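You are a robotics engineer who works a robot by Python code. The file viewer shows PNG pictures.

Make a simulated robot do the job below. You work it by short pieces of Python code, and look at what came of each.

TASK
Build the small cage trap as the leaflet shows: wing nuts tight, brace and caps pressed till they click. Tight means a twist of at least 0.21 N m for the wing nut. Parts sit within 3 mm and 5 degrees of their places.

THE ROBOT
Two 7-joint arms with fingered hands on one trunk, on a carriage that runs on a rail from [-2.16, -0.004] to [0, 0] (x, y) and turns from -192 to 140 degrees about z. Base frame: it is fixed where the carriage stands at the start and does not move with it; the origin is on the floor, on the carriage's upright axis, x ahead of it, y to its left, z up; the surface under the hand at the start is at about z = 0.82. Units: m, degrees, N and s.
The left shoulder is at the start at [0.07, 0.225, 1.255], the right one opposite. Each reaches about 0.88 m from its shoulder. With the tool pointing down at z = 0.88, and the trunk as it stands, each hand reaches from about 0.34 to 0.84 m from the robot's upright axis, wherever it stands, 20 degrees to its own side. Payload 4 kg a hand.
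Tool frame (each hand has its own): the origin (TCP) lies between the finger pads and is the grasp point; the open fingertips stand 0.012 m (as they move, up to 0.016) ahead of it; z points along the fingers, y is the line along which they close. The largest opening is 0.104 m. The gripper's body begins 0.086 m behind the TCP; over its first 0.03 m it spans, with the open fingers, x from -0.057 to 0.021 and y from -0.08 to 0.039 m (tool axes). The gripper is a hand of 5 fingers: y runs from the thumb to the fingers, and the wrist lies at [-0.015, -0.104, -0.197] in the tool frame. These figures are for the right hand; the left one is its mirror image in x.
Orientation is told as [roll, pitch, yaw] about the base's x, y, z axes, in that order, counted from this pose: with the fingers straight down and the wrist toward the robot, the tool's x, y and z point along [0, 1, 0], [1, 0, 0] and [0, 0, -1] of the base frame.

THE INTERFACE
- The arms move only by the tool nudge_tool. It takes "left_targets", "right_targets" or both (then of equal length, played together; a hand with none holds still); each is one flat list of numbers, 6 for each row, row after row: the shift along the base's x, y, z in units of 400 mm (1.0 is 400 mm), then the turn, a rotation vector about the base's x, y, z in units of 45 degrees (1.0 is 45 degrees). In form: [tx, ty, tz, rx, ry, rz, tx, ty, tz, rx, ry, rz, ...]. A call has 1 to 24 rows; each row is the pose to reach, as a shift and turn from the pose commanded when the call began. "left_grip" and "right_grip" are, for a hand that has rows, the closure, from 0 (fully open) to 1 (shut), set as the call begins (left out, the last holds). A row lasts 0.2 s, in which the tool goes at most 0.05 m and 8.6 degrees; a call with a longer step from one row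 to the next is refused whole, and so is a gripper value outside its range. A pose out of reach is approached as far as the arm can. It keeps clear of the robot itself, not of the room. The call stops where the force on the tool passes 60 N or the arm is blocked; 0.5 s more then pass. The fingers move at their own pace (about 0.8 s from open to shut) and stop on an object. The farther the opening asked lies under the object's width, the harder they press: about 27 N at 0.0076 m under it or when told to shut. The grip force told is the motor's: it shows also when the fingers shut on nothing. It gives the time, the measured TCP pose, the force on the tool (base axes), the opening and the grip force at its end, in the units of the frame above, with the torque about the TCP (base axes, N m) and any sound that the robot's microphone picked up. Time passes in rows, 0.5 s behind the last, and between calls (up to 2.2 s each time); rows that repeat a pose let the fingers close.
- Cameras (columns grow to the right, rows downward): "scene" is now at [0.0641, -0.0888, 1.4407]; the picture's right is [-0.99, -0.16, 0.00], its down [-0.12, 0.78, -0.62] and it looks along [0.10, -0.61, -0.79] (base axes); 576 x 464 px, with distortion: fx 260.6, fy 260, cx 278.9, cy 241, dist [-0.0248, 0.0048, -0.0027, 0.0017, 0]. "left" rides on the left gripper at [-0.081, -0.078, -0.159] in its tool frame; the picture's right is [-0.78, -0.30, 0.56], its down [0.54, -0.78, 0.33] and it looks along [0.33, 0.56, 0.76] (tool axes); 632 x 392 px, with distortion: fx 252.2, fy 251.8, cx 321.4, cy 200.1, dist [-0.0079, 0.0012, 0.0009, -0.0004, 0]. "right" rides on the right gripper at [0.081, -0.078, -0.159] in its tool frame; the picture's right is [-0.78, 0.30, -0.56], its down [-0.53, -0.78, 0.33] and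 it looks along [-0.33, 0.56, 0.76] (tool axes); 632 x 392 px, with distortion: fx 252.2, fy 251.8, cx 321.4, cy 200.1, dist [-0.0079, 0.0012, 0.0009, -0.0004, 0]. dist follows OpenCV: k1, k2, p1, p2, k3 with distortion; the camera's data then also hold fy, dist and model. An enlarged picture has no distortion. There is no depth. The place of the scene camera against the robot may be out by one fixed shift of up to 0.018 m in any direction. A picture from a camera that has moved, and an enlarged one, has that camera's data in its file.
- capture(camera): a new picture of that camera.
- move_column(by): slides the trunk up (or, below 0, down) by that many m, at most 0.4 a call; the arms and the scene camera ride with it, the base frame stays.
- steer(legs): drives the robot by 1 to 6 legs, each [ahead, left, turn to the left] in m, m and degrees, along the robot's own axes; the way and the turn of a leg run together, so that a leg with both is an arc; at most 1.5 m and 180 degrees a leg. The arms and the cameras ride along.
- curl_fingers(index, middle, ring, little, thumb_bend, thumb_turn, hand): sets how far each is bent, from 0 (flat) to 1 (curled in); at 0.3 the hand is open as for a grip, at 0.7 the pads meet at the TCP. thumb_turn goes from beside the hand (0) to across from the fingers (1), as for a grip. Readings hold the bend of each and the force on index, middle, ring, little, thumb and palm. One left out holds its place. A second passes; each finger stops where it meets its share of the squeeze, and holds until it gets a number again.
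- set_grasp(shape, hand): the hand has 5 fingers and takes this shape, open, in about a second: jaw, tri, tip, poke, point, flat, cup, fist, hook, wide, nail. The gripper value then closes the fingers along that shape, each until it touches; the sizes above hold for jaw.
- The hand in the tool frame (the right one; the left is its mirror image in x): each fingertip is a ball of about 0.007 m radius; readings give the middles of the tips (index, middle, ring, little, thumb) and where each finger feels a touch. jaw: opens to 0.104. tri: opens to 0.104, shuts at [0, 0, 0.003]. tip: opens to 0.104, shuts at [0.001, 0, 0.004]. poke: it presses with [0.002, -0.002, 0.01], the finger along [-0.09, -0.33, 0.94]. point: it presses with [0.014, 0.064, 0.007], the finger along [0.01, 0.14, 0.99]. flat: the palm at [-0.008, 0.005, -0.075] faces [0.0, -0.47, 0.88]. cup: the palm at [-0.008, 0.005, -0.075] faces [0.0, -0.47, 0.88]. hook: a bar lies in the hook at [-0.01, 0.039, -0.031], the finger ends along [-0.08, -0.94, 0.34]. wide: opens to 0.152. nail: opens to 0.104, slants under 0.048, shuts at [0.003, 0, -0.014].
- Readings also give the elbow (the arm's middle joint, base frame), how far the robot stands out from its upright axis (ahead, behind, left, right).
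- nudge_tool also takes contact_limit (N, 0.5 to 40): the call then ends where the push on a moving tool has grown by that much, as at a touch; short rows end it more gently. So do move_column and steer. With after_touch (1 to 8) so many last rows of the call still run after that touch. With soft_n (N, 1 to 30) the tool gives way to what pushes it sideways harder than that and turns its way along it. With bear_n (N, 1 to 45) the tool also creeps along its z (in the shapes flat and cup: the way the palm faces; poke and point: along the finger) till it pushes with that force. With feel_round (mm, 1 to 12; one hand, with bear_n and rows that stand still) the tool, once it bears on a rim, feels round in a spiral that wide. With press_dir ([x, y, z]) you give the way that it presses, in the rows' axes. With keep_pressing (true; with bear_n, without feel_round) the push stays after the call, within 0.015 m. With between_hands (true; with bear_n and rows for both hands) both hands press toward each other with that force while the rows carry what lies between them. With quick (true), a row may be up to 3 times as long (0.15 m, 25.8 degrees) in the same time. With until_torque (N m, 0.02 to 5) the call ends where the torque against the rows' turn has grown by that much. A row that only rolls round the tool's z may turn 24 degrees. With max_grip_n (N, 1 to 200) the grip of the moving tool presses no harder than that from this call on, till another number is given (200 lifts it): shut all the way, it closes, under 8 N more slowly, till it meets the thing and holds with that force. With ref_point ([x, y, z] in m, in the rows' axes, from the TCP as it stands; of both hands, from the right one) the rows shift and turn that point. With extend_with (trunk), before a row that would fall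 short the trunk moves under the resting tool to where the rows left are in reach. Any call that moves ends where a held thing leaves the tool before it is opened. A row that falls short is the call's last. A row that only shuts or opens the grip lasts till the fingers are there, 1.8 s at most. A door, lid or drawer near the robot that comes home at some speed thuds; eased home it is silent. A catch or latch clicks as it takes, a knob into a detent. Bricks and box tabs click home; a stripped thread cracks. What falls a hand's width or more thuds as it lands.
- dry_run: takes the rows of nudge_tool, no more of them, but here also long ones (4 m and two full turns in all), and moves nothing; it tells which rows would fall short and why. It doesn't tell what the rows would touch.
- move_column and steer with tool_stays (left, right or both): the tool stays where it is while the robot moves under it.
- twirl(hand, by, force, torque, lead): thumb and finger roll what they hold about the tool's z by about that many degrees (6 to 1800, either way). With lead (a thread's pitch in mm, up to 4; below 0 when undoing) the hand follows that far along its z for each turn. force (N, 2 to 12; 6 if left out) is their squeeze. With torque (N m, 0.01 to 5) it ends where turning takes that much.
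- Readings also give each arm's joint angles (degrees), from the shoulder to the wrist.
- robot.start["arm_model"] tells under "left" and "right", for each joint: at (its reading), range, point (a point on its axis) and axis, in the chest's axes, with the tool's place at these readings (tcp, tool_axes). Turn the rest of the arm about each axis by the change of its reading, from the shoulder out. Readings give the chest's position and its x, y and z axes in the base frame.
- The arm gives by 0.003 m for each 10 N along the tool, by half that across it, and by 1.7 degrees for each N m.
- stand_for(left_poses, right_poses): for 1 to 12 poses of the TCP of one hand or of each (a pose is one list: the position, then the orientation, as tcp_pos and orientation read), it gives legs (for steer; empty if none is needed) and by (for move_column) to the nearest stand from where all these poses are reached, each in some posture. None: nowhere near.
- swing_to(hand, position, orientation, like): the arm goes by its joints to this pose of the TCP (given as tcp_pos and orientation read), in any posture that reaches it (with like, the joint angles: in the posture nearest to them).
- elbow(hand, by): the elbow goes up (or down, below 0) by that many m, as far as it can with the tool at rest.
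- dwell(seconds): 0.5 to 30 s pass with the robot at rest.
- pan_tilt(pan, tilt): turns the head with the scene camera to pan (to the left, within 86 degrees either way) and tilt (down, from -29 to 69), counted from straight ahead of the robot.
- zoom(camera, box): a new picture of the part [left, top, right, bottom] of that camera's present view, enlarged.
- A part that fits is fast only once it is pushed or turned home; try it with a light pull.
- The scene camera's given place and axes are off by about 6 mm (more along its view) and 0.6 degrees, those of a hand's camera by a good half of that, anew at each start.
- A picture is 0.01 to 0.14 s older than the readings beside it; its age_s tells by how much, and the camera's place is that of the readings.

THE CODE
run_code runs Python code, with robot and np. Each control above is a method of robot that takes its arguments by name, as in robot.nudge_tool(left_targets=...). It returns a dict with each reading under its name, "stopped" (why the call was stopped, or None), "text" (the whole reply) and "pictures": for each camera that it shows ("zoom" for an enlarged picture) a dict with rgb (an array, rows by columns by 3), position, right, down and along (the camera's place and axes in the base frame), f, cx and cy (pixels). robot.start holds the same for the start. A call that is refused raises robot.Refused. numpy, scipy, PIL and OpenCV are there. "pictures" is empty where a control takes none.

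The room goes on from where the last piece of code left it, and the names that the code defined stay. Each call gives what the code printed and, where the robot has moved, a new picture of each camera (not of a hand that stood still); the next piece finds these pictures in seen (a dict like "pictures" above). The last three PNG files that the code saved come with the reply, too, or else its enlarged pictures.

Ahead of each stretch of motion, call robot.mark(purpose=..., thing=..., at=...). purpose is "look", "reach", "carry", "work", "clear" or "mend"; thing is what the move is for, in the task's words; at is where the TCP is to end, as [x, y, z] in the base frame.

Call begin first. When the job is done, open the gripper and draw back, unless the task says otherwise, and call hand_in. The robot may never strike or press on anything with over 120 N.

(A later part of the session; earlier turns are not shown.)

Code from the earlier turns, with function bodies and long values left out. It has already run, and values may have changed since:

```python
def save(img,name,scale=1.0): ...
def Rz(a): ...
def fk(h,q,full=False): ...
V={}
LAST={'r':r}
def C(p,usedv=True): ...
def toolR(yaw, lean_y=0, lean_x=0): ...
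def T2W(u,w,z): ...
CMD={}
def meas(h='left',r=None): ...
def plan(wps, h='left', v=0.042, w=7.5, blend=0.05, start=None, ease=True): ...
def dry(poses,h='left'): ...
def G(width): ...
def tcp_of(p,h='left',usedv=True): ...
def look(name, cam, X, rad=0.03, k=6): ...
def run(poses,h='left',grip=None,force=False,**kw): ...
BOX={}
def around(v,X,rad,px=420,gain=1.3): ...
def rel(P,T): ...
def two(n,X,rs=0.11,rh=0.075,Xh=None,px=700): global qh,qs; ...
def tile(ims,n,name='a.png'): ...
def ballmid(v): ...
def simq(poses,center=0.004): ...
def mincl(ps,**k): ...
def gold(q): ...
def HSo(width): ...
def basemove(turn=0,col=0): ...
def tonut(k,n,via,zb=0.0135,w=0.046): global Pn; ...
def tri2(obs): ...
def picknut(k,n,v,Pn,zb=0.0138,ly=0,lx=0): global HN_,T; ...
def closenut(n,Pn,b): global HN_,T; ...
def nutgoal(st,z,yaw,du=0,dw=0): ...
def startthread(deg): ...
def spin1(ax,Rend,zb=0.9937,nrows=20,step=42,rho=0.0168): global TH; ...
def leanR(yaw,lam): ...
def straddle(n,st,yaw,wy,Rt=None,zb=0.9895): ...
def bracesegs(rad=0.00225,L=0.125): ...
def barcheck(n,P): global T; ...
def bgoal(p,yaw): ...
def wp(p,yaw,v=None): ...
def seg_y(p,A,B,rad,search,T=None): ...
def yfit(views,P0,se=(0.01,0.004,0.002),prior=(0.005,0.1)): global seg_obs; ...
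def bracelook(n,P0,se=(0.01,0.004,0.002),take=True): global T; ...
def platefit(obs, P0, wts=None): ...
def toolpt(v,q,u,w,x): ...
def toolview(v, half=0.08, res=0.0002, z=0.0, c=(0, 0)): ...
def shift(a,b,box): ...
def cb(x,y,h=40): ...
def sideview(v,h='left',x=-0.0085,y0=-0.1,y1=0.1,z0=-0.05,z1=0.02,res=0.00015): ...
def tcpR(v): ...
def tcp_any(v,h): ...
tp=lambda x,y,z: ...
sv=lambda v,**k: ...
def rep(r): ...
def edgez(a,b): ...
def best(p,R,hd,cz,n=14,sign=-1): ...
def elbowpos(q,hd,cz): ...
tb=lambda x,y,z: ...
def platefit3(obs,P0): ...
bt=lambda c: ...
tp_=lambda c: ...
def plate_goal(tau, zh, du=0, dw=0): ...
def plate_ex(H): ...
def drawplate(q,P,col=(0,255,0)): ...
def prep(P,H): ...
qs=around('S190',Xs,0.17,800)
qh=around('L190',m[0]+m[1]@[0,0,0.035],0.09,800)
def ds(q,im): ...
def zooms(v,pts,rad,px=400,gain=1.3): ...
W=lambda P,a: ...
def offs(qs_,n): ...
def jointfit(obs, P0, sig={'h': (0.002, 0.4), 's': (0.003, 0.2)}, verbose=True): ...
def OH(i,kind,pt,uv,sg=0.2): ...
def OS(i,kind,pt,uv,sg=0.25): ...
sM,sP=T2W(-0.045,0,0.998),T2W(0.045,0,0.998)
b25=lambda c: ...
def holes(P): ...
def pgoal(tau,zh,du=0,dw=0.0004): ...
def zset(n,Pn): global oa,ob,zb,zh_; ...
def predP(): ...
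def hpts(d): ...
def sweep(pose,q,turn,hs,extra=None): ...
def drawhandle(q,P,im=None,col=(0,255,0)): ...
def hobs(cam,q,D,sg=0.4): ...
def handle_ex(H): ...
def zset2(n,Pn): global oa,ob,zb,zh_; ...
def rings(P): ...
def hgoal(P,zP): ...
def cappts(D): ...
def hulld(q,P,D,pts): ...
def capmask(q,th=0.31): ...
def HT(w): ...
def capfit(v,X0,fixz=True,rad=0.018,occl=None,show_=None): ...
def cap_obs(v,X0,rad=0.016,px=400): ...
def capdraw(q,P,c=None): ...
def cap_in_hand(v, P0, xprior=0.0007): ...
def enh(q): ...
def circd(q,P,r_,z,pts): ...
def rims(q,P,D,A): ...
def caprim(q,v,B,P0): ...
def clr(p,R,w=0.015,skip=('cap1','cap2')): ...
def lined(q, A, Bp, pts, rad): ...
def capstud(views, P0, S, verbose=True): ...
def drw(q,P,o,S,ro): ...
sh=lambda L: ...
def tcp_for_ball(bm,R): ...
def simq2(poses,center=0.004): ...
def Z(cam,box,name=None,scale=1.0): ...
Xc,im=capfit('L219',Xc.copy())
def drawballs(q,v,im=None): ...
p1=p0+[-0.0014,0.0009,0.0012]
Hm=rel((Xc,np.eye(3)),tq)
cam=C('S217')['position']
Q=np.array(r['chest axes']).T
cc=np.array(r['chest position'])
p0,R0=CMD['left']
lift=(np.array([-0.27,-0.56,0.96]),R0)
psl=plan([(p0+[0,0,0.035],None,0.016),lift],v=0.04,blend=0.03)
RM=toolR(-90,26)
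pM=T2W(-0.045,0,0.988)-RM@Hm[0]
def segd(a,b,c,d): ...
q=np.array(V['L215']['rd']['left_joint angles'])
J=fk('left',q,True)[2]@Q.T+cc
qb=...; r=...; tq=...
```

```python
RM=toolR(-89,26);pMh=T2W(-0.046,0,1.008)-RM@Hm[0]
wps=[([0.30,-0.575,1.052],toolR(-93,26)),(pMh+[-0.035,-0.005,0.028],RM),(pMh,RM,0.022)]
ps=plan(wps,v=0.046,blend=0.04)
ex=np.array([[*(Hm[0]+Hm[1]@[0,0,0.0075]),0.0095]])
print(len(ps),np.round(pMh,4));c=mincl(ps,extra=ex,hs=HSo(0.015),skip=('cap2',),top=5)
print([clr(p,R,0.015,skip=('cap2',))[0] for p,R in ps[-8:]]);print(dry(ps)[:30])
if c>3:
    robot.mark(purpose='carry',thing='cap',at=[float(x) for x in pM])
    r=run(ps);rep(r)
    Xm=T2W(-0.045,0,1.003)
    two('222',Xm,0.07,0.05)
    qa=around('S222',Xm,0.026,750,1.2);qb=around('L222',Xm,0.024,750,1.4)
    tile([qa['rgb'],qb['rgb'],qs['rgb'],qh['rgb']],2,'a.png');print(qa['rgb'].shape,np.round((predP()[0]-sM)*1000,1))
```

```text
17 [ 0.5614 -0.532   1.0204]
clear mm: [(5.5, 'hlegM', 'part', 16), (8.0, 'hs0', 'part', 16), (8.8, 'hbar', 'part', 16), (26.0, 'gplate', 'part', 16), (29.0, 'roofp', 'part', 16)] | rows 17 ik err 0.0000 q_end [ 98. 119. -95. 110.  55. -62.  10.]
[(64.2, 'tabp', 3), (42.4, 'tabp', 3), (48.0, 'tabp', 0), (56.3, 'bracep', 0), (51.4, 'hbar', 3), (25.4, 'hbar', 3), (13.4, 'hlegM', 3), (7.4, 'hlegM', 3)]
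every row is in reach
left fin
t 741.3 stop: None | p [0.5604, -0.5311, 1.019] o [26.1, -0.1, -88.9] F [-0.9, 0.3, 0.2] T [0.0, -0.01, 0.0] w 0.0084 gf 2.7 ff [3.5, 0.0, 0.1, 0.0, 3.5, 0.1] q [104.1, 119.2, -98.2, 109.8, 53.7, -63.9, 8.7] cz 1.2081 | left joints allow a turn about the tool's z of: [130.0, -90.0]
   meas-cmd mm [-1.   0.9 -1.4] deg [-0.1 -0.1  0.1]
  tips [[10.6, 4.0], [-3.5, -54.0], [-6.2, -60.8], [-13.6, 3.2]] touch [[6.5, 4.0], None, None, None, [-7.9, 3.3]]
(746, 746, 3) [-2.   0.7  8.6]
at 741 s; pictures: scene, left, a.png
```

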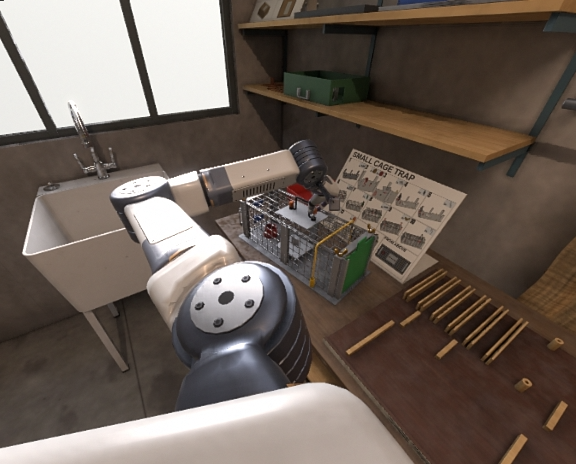

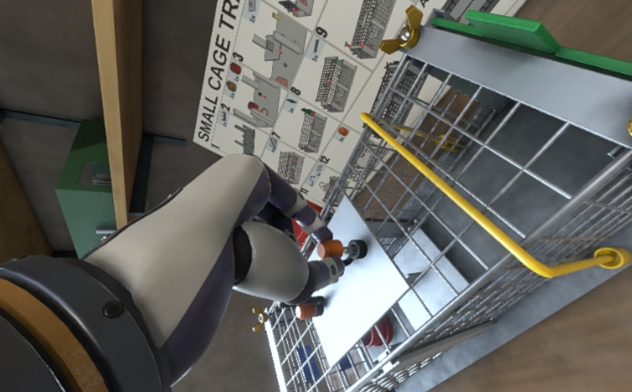

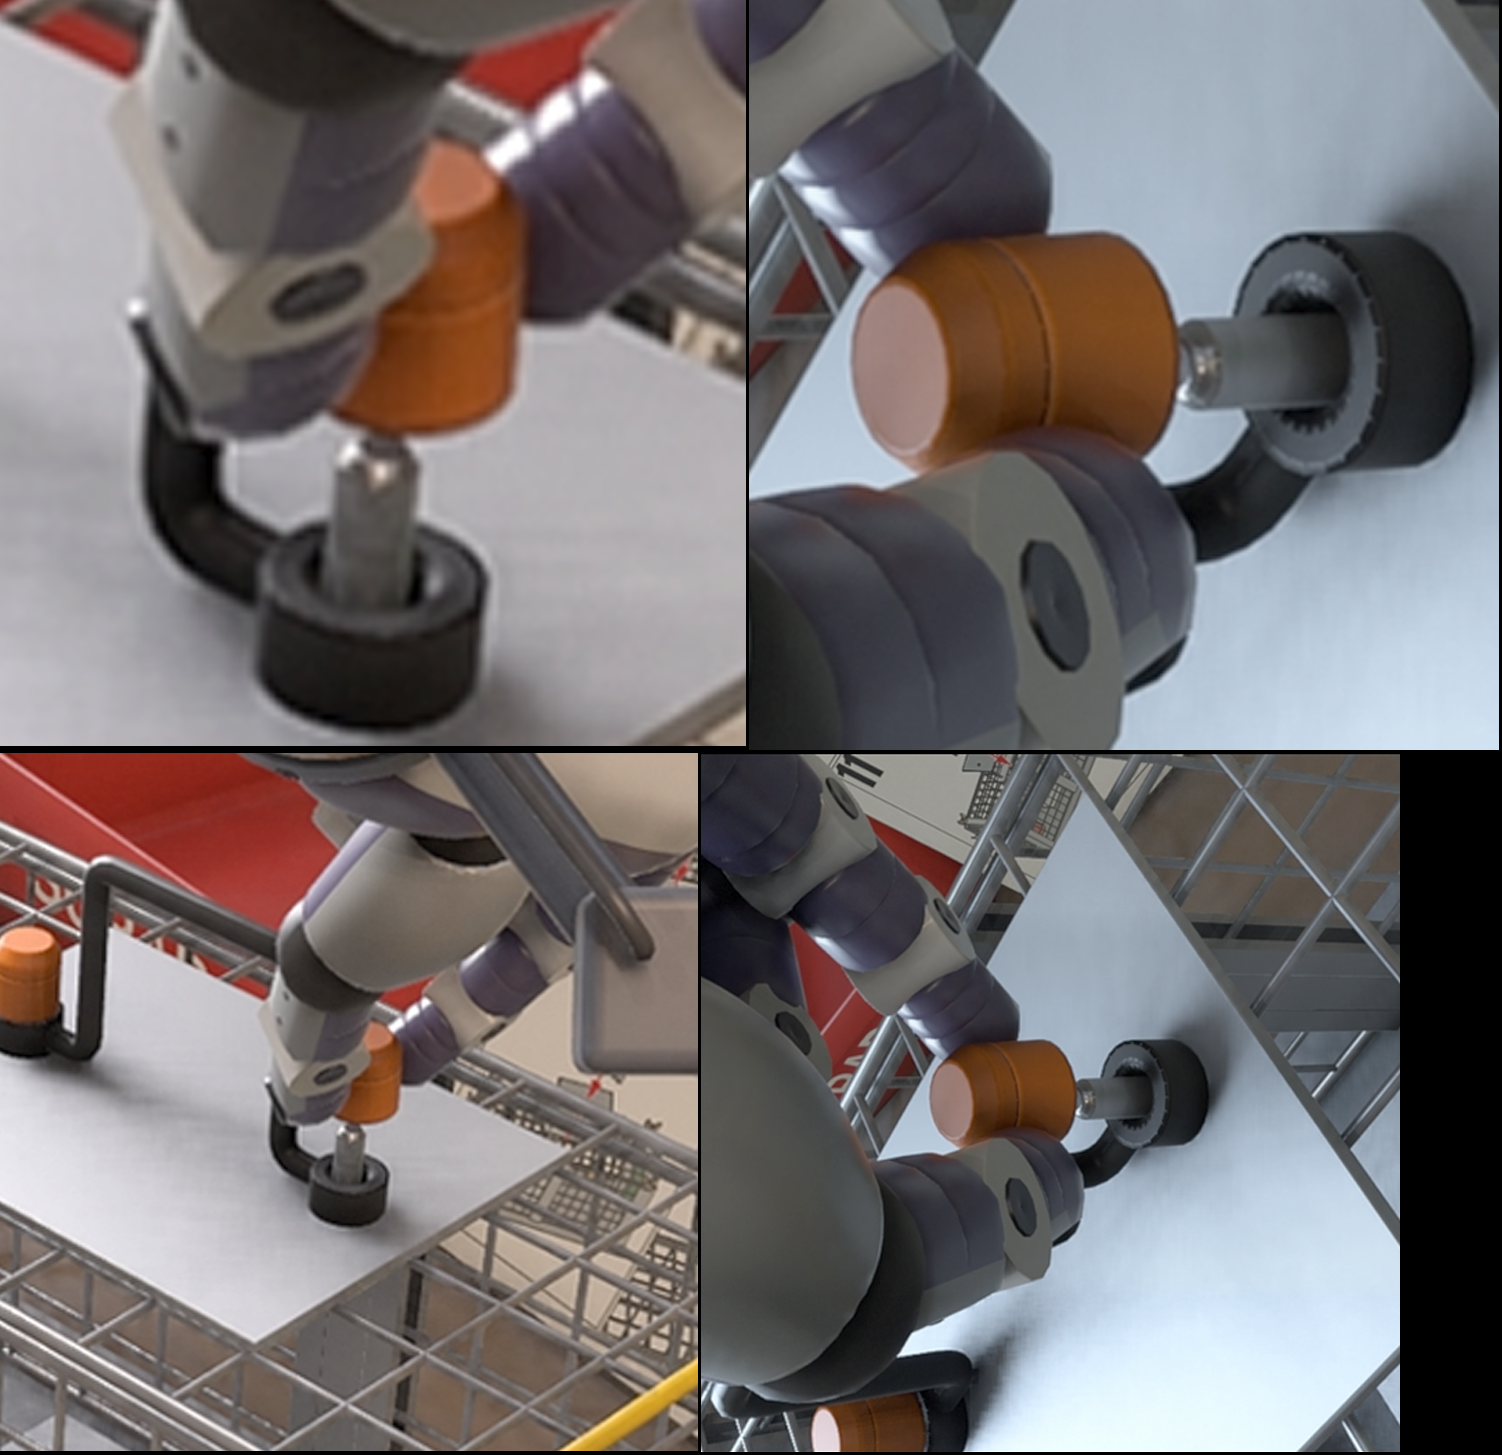

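```python
o_=qa['rgb'].shape[1]+3
sh=lambda L:[(x-o_,y) for x,y in L]
Bs=dict(top=[(440,140),(480,152),(500,180),(480,212),(445,222)],gr=[(385,316),(440,318),(490,303),(520,280)],base=[(335,410),(380,429),(430,432),(480,420),(510,390)])
Bh=dict(top=sh([(852,358),(950,370),(890,284),(912,450),(862,305),(940,425),(932,310),(870,420)]),gr=sh([(990,238),(1030,280),(1050,345),(1047,420)]),base=sh([(1120,235),(1160,272),(1178,340),(1170,410),(1148,450)]))
vs=(qa,Bs,[(335,470),(327,590),(420,470),(412,590)],np.array([378,447]),[(258,575),(490,578),(372,636),(300,622),(440,625),(300,528),(450,530)],0.00025)
vh=(qb,Bh,sh([(1200,321),(1300,316),(1200,408),(1310,405)]),None,sh([(1308,234),(1383,352),(1320,473),(1237,310),(1360,268),(1365,440),(1262,440),(1265,258)]),0.00015)
Pm,xx=capstud([vs,vh],predP(),sM)
tile([drw(qa,Pm,xx[8:11],sM,xx[5:8]),drw(qb,Pm,xx[11:14],sM,xx[5:8])],2,'a.png')
for q in(qa,qb):
    d=Xm-q['position'];print(np.round(d/np.linalg.norm(d),3),np.linalg.norm(d))
tq=tcp_of('L222');print('by hand view: cap',np.round((tq[0]+tq[1]@Hm[0]-sM)*1000,1))
```

```text
[[0.9, 1.0, -0.3, 0.2, 0.1, 1.6, 1.4, 0.4, -0.1, -0.3, 0.8, 0.8, 0.4, -1.7], [0.1, -1.0, -0.5, 0.7], [0.5, 0.5], [0.5, 0.6, -0.7, 0.6, -1.7, -0.7, 1.3]]
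[[1.7, -0.2, -2.8, -2.4, 1.1, -1.0, -1.8, -0.3, 0.0, -0.4, -0.1, 0.1, -0.4, 2.1, 1.5, 0.3, -0.3], [-0.8, -0.7, -1.1, -0.1], [-0.8, -1.5, -1.3, -1.1, 0.2, -1.3, -1.4, -3.0]]
cap base - stud tip mm [-1.42 -0.87  6.79] sd [0.61 0.38 0.55] axis [0.027 0.031 0.999] sd [0.011 0.01 ]
ring off [-0.23 -0.35 -0.49] cam offs [-0.4 -1.1 -1.4  0.  -0.4  0.1]
[ 0.643 -0.559 -0.523] 0.7749238561673347
[ 0.719 -0.36  -0.595] 0.20382937216145747
by hand view: cap [-1.8 -0.1  7.6]
at 741 s; pictures: a.png
```

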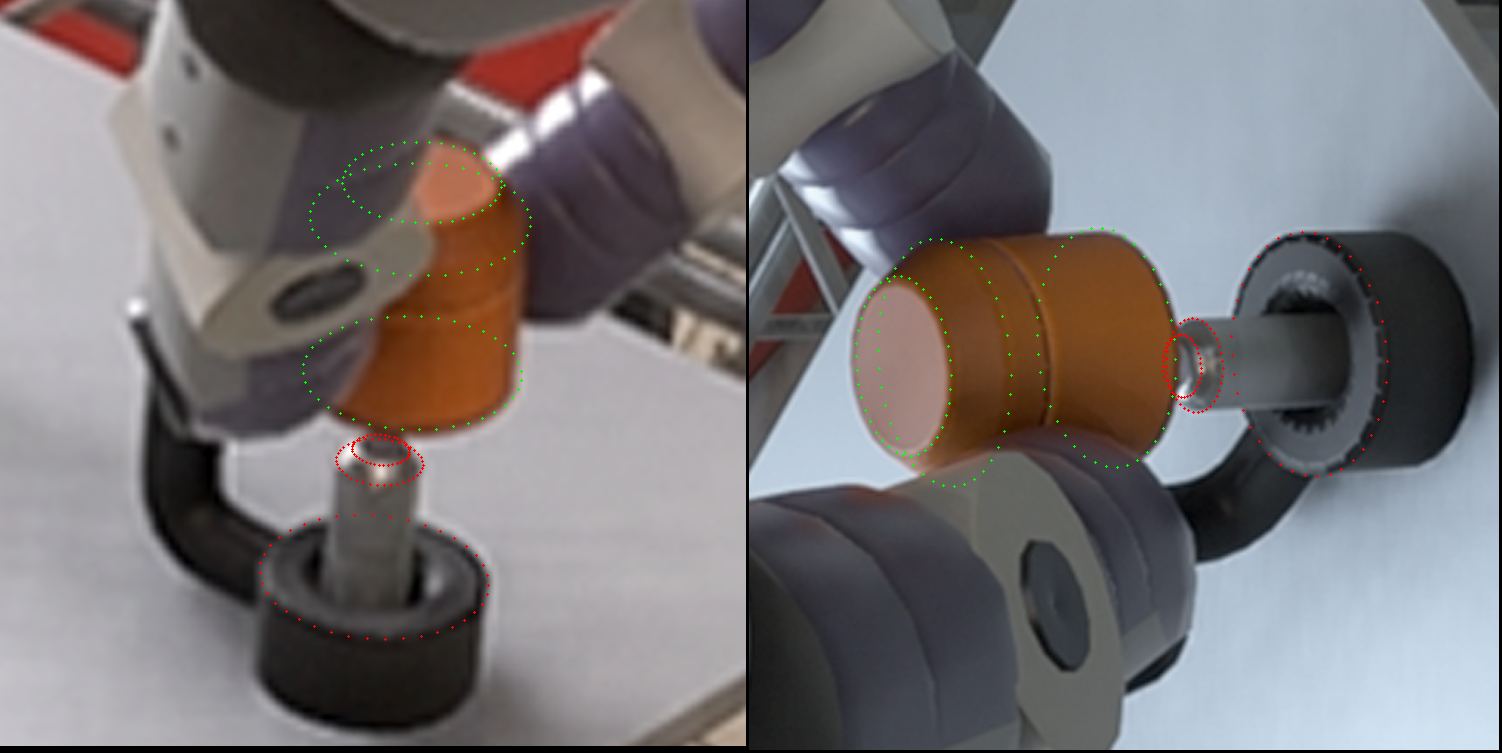

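```python
p0,R0=CMD['left'];p1=p0+[0.0018,0.0006,-0.0060]
r=run(plan([(p1,None)],v=0.004),contact_limit=2.0);rep(r)
two('223',Xm,0.07,0.05)
qa=around('S223',Xm,0.026,750,1.2);qb=around('L223',Xm,0.024,750,1.4)
tq=tcp_of('L223');print('by hand view: cap',np.round((tq[0]+tq[1]@Hm[0]-sM)*1000,1),np.round((predP()[0]-sM)*1000,1),qa['rgb'].shape)
tile([qa['rgb'],qb['rgb']],2,'a.png')
```

```text
t 742.4 stop: None | p [0.5641, -0.5316, 1.0127] o [26.1, -0.1, -88.9] F [-0.1, -0.5, -0.5] T [0.0, 0.01, 0.01] w 0.0095 gf 3.2 ff [3.8, 0.1, 0.0, 0.0, 3.7, 0.0] q [105.9, 119.5, -100.3, 109.4, 52.8, -63.5, 8.2] cz 1.209 | left joints allow a turn about the tool's z of: [130.0, -100.0]
   meas-cmd mm [ 0.9 -0.2 -1.7] deg [-0.1 -0.1  0.1]
  tips [[10.6, 4.0], [-3.5, -54.0], [-6.2, -60.8], [-13.6, 3.2]] touch [[6.8, 3.7], None, None, None, [-8.7, 3.2]]
by hand view: cap [ 0.6 -0.   2.2] [1.7 0.2 2.3] (747, 747, 3)
at 742 s; pictures: scene, left, a.png
```

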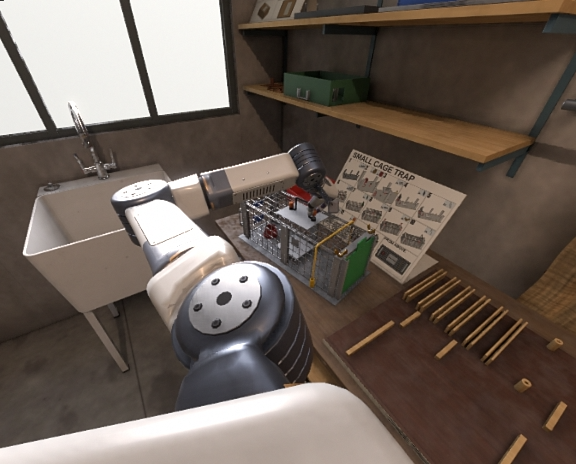

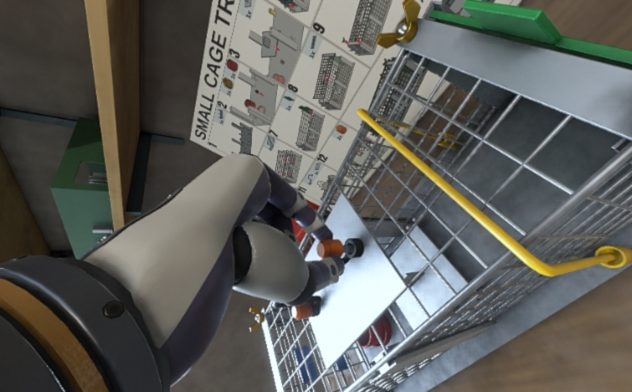

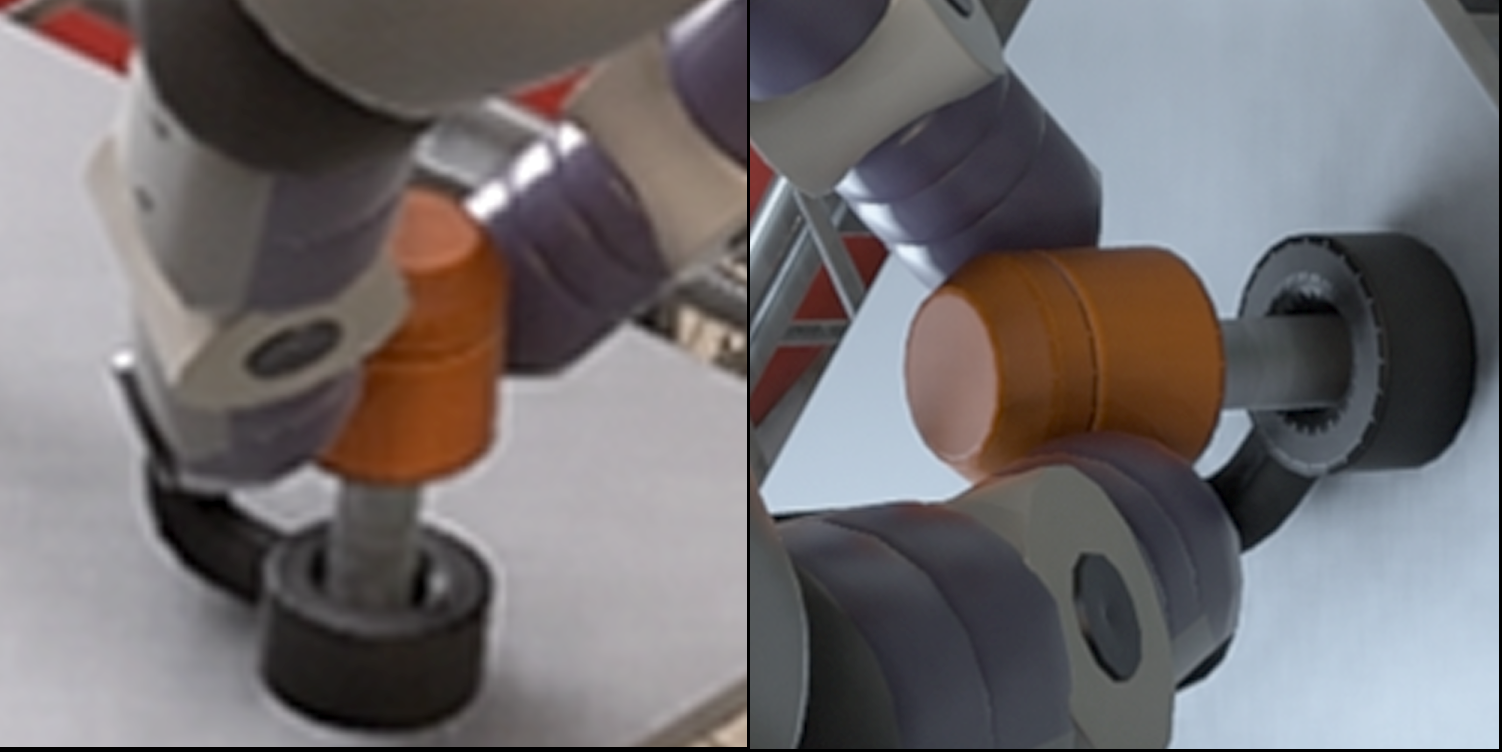

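```python
print(LAST['r']['time_s'],meas()[0],CMD['left'][0])
o_=qa['rgb'].shape[1]+3
sh=lambda L:[(x-o_,y) for x,y in L]
Bs=dict(top=[(420,188),(460,203),(480,230),(460,262),(420,272)],gr=[(365,365),(420,368),(470,353),(500,330)],base=[(318,462),(360,480),(410,484),(460,472),(492,440)])
Bh=dict(top=sh([(905,372),(998,380),(945,293),(962,462),(915,318),(990,437),(983,320),(922,433)]),gr=sh([(1045,252),(1080,292),(1098,355),(1093,428)]),base=sh([(1168,250),(1205,285),(1224,350),(1217,420),(1197,460)]))
vs=(qa,Bs,[(338,495),(332,590),(420,495),(416,590)],None,[(262,575),(494,578),(376,637),(304,623),(444,626),(304,528),(454,530)],0.00025)
vh=(qb,Bh,sh([(1230,321),(1300,316),(1230,409),(1310,406)]),None,sh([(1310,235),(1386,353),(1322,474),(1240,310),(1363,268),(1368,440),(1264,440),(1268,258)]),0.00015)
Pm,xx=capstud([vs,vh],predP(),sM)
tile([drw(qa,Pm,xx[8:11],sM,xx[5:8]),drw(qb,Pm,xx[11:14],sM,xx[5:8])],2,'a.png')
```

```text
742.4 [ 0.5641 -0.5316  1.0127] [ 0.5632 -0.5314  1.0144]
[[1.7, 0.9, -0.4, -0.2, -0.2, 1.4, 1.4, 0.2, -0.3, 0.0, 1.2, 1.4, 0.9, -1.1], [-0.1, -1.1, -1.1, 0.5], [0.4, 0.6, -0.8, 0.5, -1.7, -0.5, 1.5]]
[[1.3, -0.7, -2.0, -1.4, 0.5, -0.3, -1.1, -0.1, 0.7, 0.2, -0.0, -0.9, -0.6, 1.4, 1.3, 0.1, -0.2], [-1.0, -0.2, -0.6, -0.3], [-1.1, -0.9, -1.3, -0.5, 0.5, -0.9, -1.1, -2.5]]
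cap base - stud tip mm [ 0.73 -0.93  2.35] sd [0.65 0.41 0.81] axis [0.029 0.02  0.999] sd [0.011 0.01 ]
ring off [ 0.08 -0.55  0.  ] cam offs [-1.7 -0.1 -1.2 -0.9  0.1  0.2]
at 742 s; pictures: a.png
```

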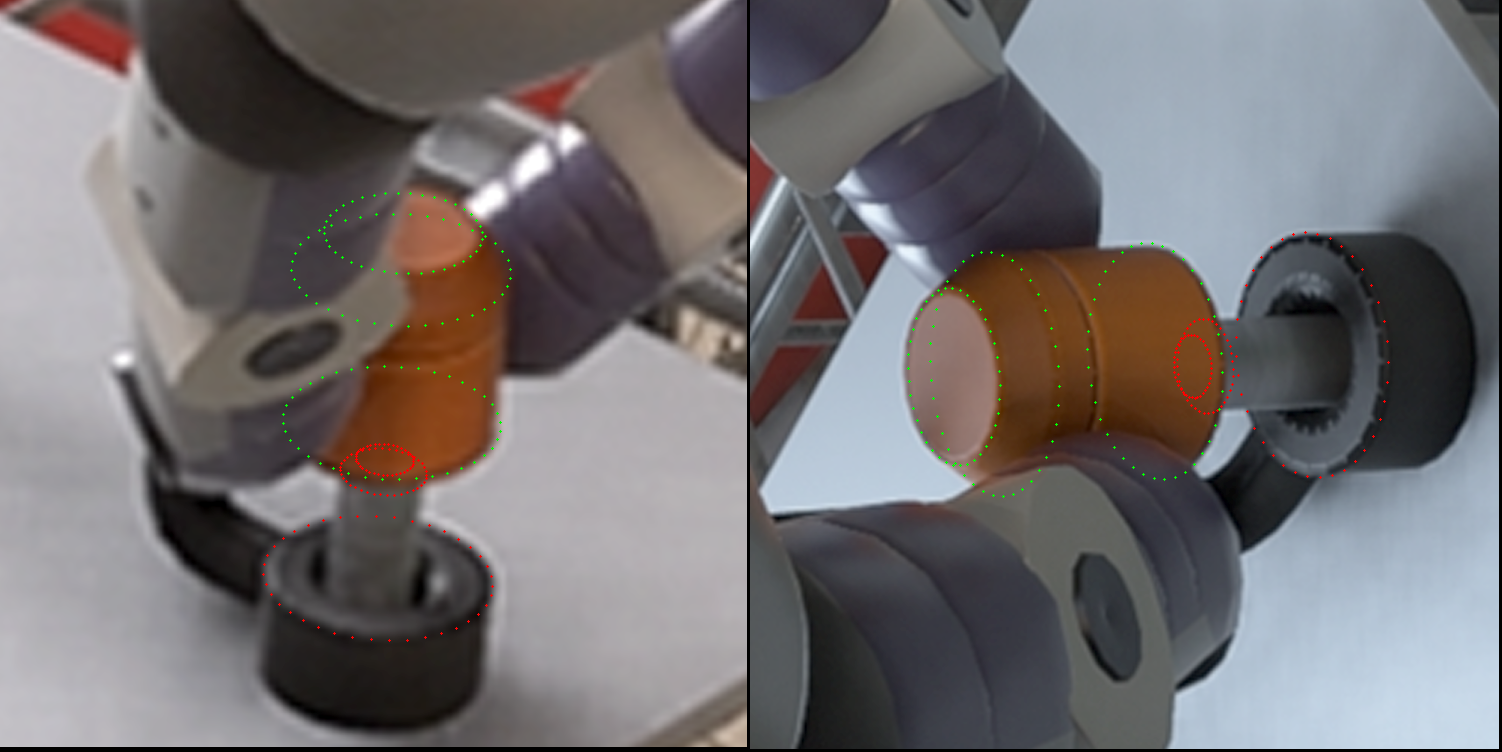

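```python
T=meas();Hm=rel((Pm[0],np.eye(3)),T)
p0,R0=CMD['left'];d=np.array([-0.0006,0.0008,0])
ps=[(p0+d+[0,0,-0.001],R0)]+[(p0+d+[0,0,-0.001-0.0015*k],R0) for k in range(1,9)]
robot.mark(purpose='carry',thing='cap',at=[float(x) for x in ps[-1][0]])
r=run(ps,contact_limit=2.0);rep(r);print(r['text'][-60:])
two('224',Xm,0.07,0.05)
qa=around('S224',Xm,0.026,750,1.2);qb=around('L224',Xm,0.024,750,1.4)
print(np.round((predP()[0]-sM)*1000,1))
tile([qa['rgb'],qb['rgb']],2,'a.png')
```

```text
t 744.5 stop: None | p [0.5622, -0.5307, 1.0025] o [26.1, -0.1, -88.9] F [0.1, -0.7, 1.1] T [0.0, 0.02, 0.01] w 0.0097 gf 2.7 ff [3.5, 0.0, 0.1, 0.0, 3.6, 0.0] q [105.5, 119.6, -101.9, 109.4, 51.8, -61.8, 9.5] cz 1.209 | left joints allow a turn about the tool's z of: [140.0, -100.0]
   meas-cmd mm [-0.4 -0.1  1.1] deg [-0.1 -0.1  0.1]
  tips [[10.6, 4.0], [-3.5, -54.0], [-6.2, -60.8], [-13.6, 3.2]] touch [[7.2, 3.7], None, None, None, [-7.5, 1.5]]
.0002], [-0.0002, 0.0002, 1.0]]
head pan, tilt: [78.0, 38.1]
[-1.2 -0.  -7.9]
at 745 s; pictures: scene, left, a.png
```

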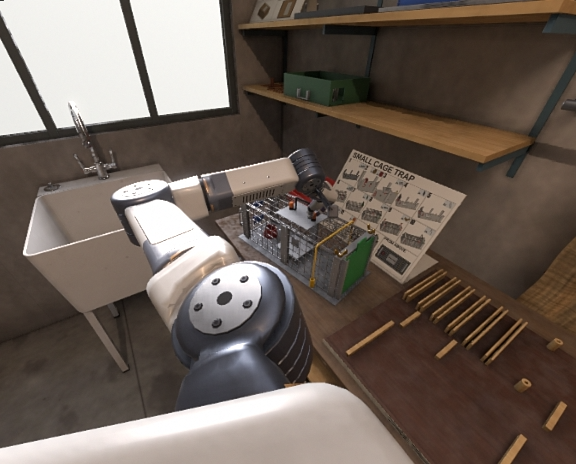

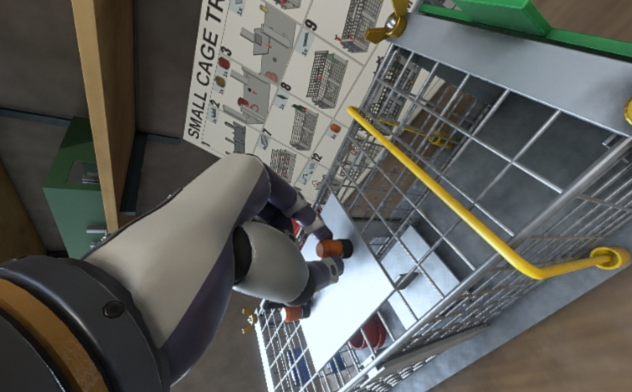

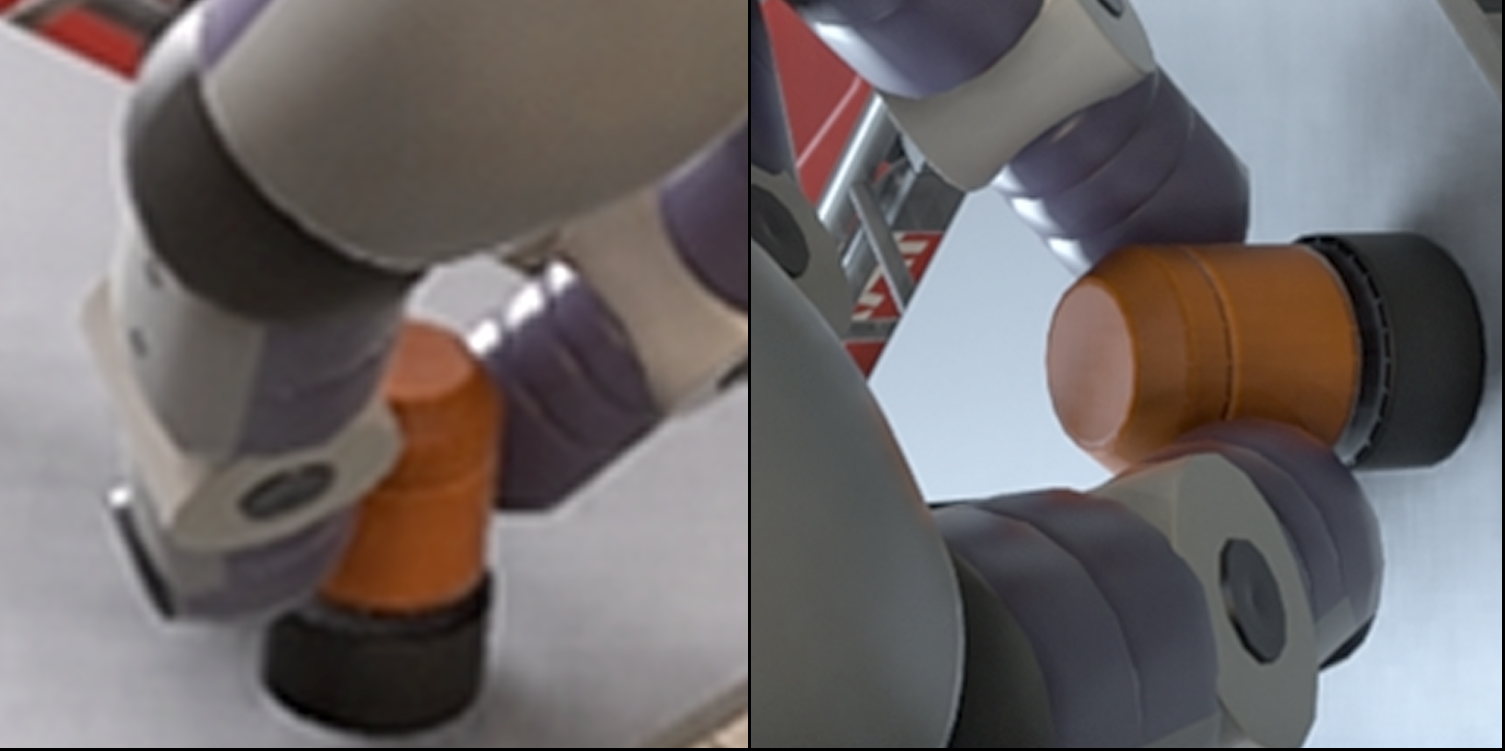

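```python
p0,R0=CMD['left'];pfree=meas()[0].copy();cfree=p0.copy()
ps=[(p0,R0)]+[(p0+[0.0002,0,-0.0012*k],R0) for k in range(1,9)]
robot.mark(purpose='work',thing='cap',at=[float(x) for x in pfree-[0,0,0.003]])
r=run(ps,grip=1.0,max_grip_n=15,contact_limit=20);rep(r);print(r['text'][-60:])
two('225',Xm,0.07,0.05)
qa=around('S225',Xm,0.026,750,1.2);qb=around('L225',Xm,0.024,750,1.4)
tile([qa['rgb'],qb['rgb']],2,'a.png');print(r['left_touch'])
```

```text
t 746.8 stop: None | p [0.5622, -0.5306, 0.9971] o [25.9, -0.4, -89.0] F [0.5, 2.4, 10.1] T [-0.03, 0.03, -0.02] w 0.009 gf 14.8 ff [14.5, 0.0, 0.0, 0.0, 16.8, 0.0] q [105.2, 119.6, -103.0, 109.0, 51.4, -60.4, 10.2] cz 1.2096 | left joints allow a turn about the tool's z of: [180.0, -100.0] / heard: snap
   meas-cmd mm [-0.6 -0.   5.3] deg [-0.4   0.09 -0.  ]
  tips [[9.5, 3.7], [-1.9, -58.3], [-4.4, -65.1], [-13.4, 1.1]] touch [[5.9, 4.1], None, None, None, [-8.1, 2.1]]
0011, 0.0014, 1.0]]
head pan, tilt: [78.0, 38.1]
heard: snap
[[-0.0009, 0.0059, 0.0041], None, None, None, [0.001, -0.0081, 0.0021]]
at 747 s; pictures: scene, left, a.png
```

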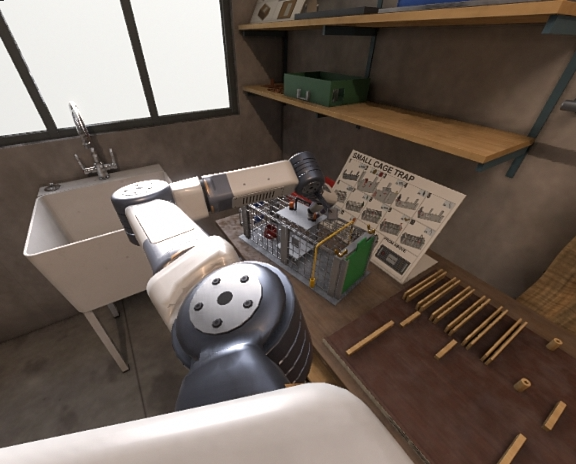

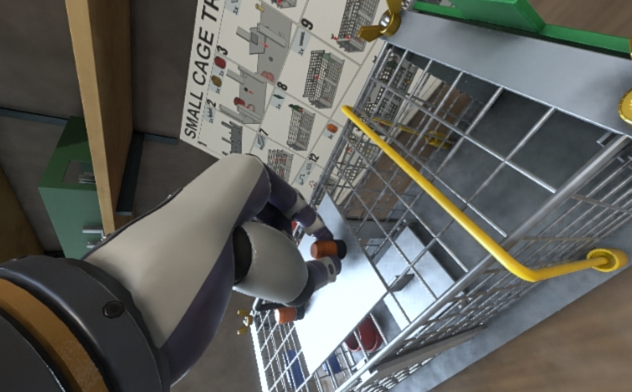

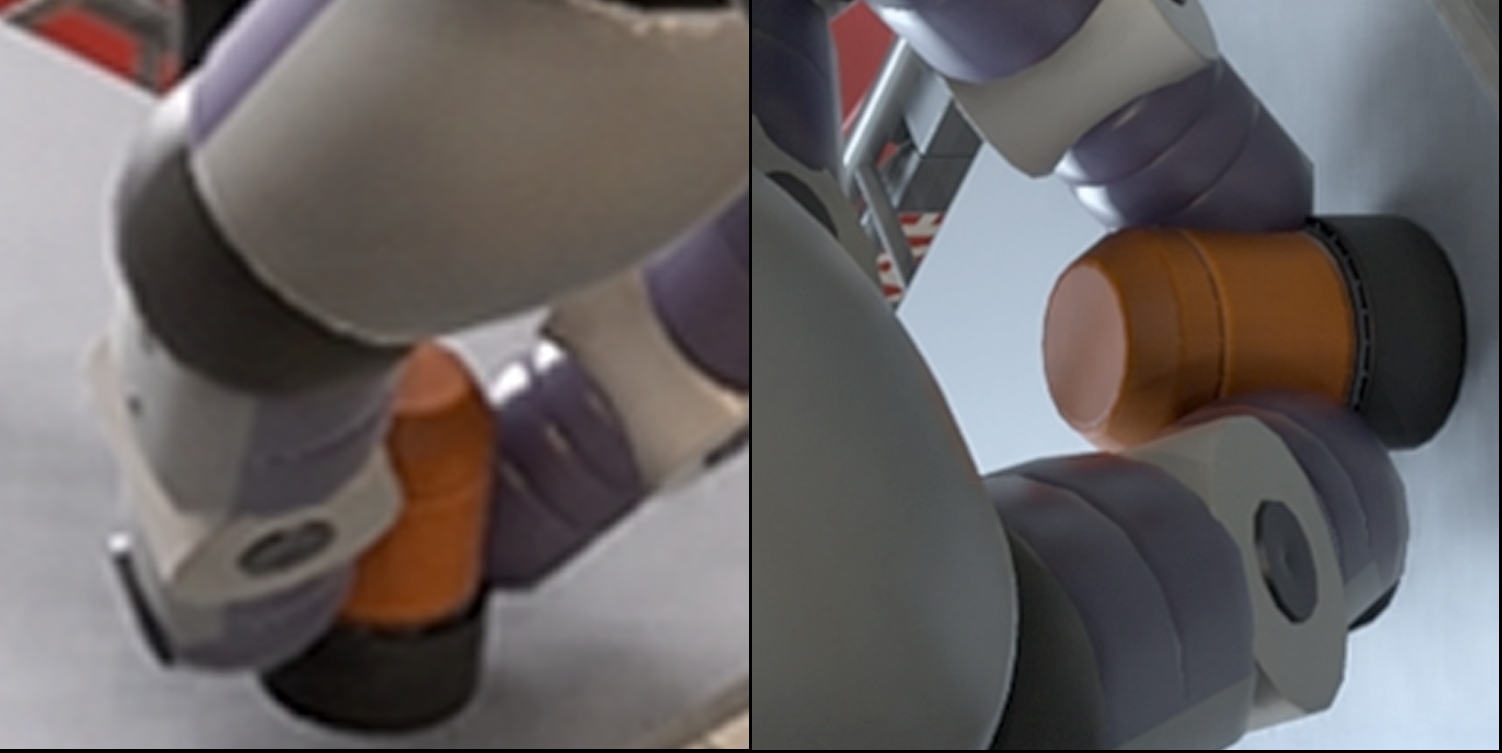

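```python
p0,R0=CMD['left'];pt=np.array([p0[0]-0.0002,p0[1]+0.0004,1.0022])
ps=[(p0+(pt-p0)*t,R0) for t in (0.35,0.65,0.85,1.0)]
robot.mark(purpose='work',thing='cap',at=[float(x) for x in pt])
r=run(ps,max_grip_n=6);rep(r);print(r['text'][-60:])
two('226',Xm,0.07,0.05)
qa=around('S226',Xm,0.026,750,1.2);qb=around('L226',Xm,0.024,750,1.4)
tile([qa['rgb'],qb['rgb']],2,'a.png')
```

```text
t 748.1 stop: None | p [0.5612, -0.5324, 0.9992] o [25.7, 0.2, -89.1] F [-0.5, 0.6, -3.1] T [0.01, 0.01, -0.04] w 0.0082 gf 3.5 ff [3.0, 0.0, 0.1, 0.0, 3.2, 0.1] q [104.8, 119.6, -101.7, 109.1, 52.4, -61.3, 9.4] cz 1.2092 | left joints allow a turn about the tool's z of: [140.0, -100.0]
   meas-cmd mm [-1.4 -2.2 -3. ] deg [ 0.19  0.3  -0.1 ]
  tips [[12.0, 4.6], [-2.8, -54.2], [-4.9, -63.2], [-13.6, 2.6]] touch [[6.3, 4.4], None, None, None, [-7.9, 1.8]]
.0002], [0.0001, -0.0002, 1.0]]
head pan, tilt: [78.0, 38.1]
at 748 s; pictures: scene, left, a.png
```

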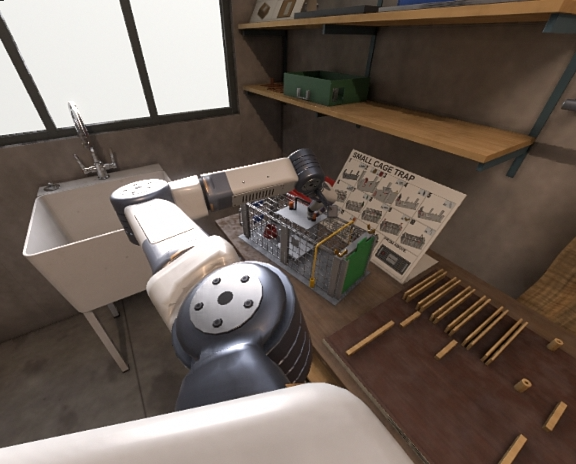

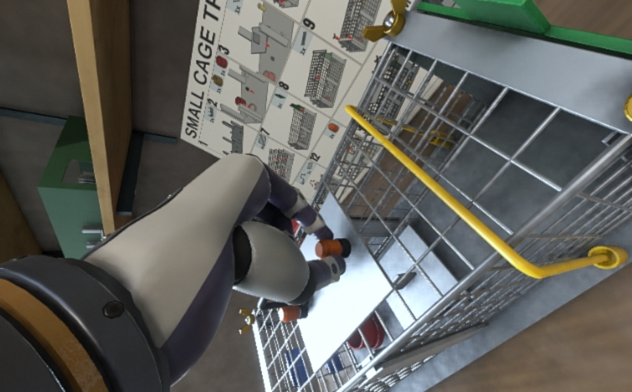

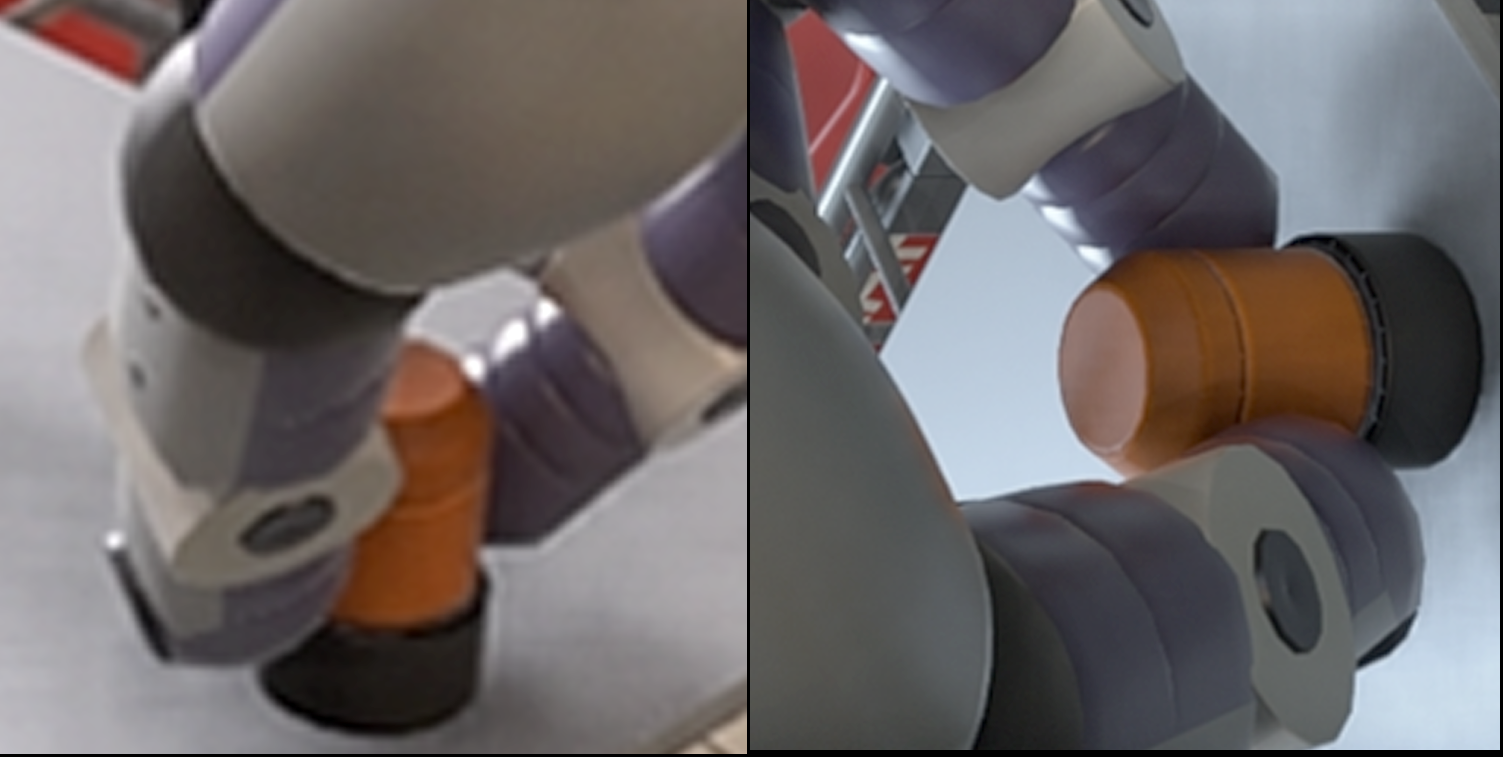

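```python
BOX['cap2']=(T2W(-0.045,0,0.995),np.array([0.0075,0.0075,0.008]),BOX['hbar'][2])
p0,R0=CMD['left']
cam=C('S226')['position'];Q=np.array(r['chest axes']).T;cc=np.array(r['chest position'])
up=p0+np.array([-0.022,-0.004,0.062])
ps1=[(p0,R0)]+plan([(p0+[-0.001,0,0.016],None,0.012),(up,None,0.028)],blend=0.01)
print(len(ps1),[clr(p,R,0.027,skip=('cap2','hs0'))[0] for p,R in ps1])
tg=[T2W(u,w,z) for u in(-0.21,-0.07,0.07,0.21) for w in(-0.08,0.08) for z in(0.83,0.99)]
for pe,Re in(([0.48,-0.42,1.20],toolR(-70,22)),([0.55,-0.35,1.20],toolR(-60,15)),([0.45,-0.48,1.22],toolR(-75,26)),([0.58,-0.25,1.15],toolR(-50,10)),([0.60,-0.40,1.20],toolR(-70,10))):
    ps2=plan([(pe,Re)],v=0.045,start=(up,R0));s=simq(ps1+ps2);J=fk('left',s[-1,:7],True)[2]@Q.T+cc
    print(pe,len(ps2),s[-1],'sight',[round(min(segd(cam,t,a,b) for t in tg),3) for a,b in((J[1],J[3]),(J[3],J[5]),(J[5],np.array(pe)))]);mincl(ps2,hs=HSo(0.104),top=2)
```

```text
6 [(8.0, 'hbar', 11), (11.3, 'hlegM', 3), (12.1, 'hlegM', 3), (18.7, 'hbar', 3), (30.3, 'hbar', 3), (38.2, 'hbar', 3)]
[0.48, -0.42, 1.2] 6 [  94.  117.  -54.  126.   70. -108.   28.    0.] sight [np.float64(0.059), np.float64(0.098), np.float64(0.06)]
clear mm: [(70.2, 'hbar', 'itip', 0), (70.2, 'hlegM', 'itip', 0)] | rows 6 ik err 0.0000 q_end [  98.  116.  -56.  126.   69. -110.   27.]
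[0.55, -0.35, 1.2] 7 [  95.  133.  -53.  121.   75. -102.   23.    0.] sight [np.float64(0.069), np.float64(0.143), np.float64(0.054)]
clear mm: [(60.0, 'hbar', 'itip', 1), (60.0, 'hlegM', 'itip', 1)] | rows 7 ik err 0.0000 q_end [  97.  131.  -54.  121.   74. -104.   23.]
[0.45, -0.48, 1.22] 6 [  89.  103.  -49.  121.   64. -113.   26.    0.] sight [np.float64(0.034), np.float64(0.082), np.float64(0.107)]
clear mm: [(77.8, 'hbar', 'itip', 0), (77.8, 'hlegM', 'itip', 0)] | rows 6 ik err 0.0000 q_end [  89.  103.  -50.  121.   64. -113.   26.]
[0.58, -0.25, 1.15] 9 [ 117.  145.  -59.  125.   68. -111.   15.    0.] sight [np.float64(0.069), np.float64(0.15), np.float64(0.059)]
clear mm: [(43.3, 'hbar', 'itip', 1), (43.3, 'hlegM', 'itip', 1)] | rows 9 ik err 0.0000 q_end [ 117.  145.  -59.  125.   68. -111.   15.]
[0.6, -0.4, 1.2] 6 [ 98. 126. -57. 104.  77. -95.   7.   0.] sight [np.float64(0.069), np.float64(0.15), np.float64(0.074)]
clear mm: [(61.8, 'hbar', 'itip', 1), (61.8, 'hlegM', 'itip', 1)] | rows 6 ik err 0.0000 q_end [101. 125. -58. 104.  75. -97.   7.]
at 748 s; pictures: none, as the robot has not moved
```

```python
pe=np.array([0.54,-0.42,1.20]);Re=toolR(-72,16)
robot.mark(purpose='clear',thing='cap',at=[float(x) for x in pe])
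r=run(ps1,grip=G(0.027),max_grip_n=200);rep(r)
if r['stopped'] is None:
    ps2=plan([(pe,Re)],v=0.04)
    if mincl(ps2,hs=HSo(0.104),top=2)>20:
        r=run(ps2,grip=0.0);rep(r)
pts=np.array([T2W(u,w,z) for u in(-0.23,0.23) for w in(-0.1,0.1) for z in(0.82,1.03)])
look('S227','scene',pts,0.02,6);look('L227','left',pts,0.02,4)
q=around('S227',T2W(0,0,0.92),0.29,1400,1.2);save(q['rgb'],'a.png')
save(V['L227']['rgb'],'b.png')
```

```text
t 750.4 stop: None | p [0.5409, -0.5357, 1.0619] o [25.7, 0.1, -89.1] F [0.7, 0.7, 0.5] T [-0.02, -0.01, 0.01] w 0.0272 gf 0.1 ff [0.0, 0.0, 0.0, 0.1, 0.0, 0.0] q [105.3, 116.7, -91.9, 111.5, 56.5, -72.1, 8.2] cz 1.21 | left joints allow a turn about the tool's z of: [110.0, -80.0]
   meas-cmd mm [ 0.3 -1.5 -2.3] deg [ 0.1  0.3 -0.1]
  tips [[21.2, 3.9], [-2.4, -46.4], [-6.6, -55.3], [-21.3, 2.7]] touch [None, None, None, None, None]
clear mm: [(67.2, 'hbar', 'itip', 0), (67.2, 'hlegM', 'itip', 0)] | rows 6 ik err 0.0000 q_end [ 101.  122.  -59.  115.   72. -101.   15.]
t 752.0 stop: None | p [0.5386, -0.4222, 1.1991] o [15.8, 0.0, -72.2] F [1.2, 0.0, 0.6] T [0.03, 0.01, 0.01] w 0.0983 gf 0.0 ff [0.0, 0.0, 0.0, 0.0, 0.1, 0.1] q [104.6, 120.1, -60.7, 115.4, 70.2, -103.4, 14.7] cz 1.209 | left joints allow a turn about the tool's z of: [180.0, -170.0]
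   meas-cmd mm [-1.4 -2.2 -0.9] deg [-0.06  0.19 -0.2 ]
  tips [[57.8, 1.9], [-2.4, -46.4], [-6.6, -55.3], [-59.5, 1.9]] touch [None, None, None, None, None]
at 752 s; pictures: scene, left, a.png, b.png
```

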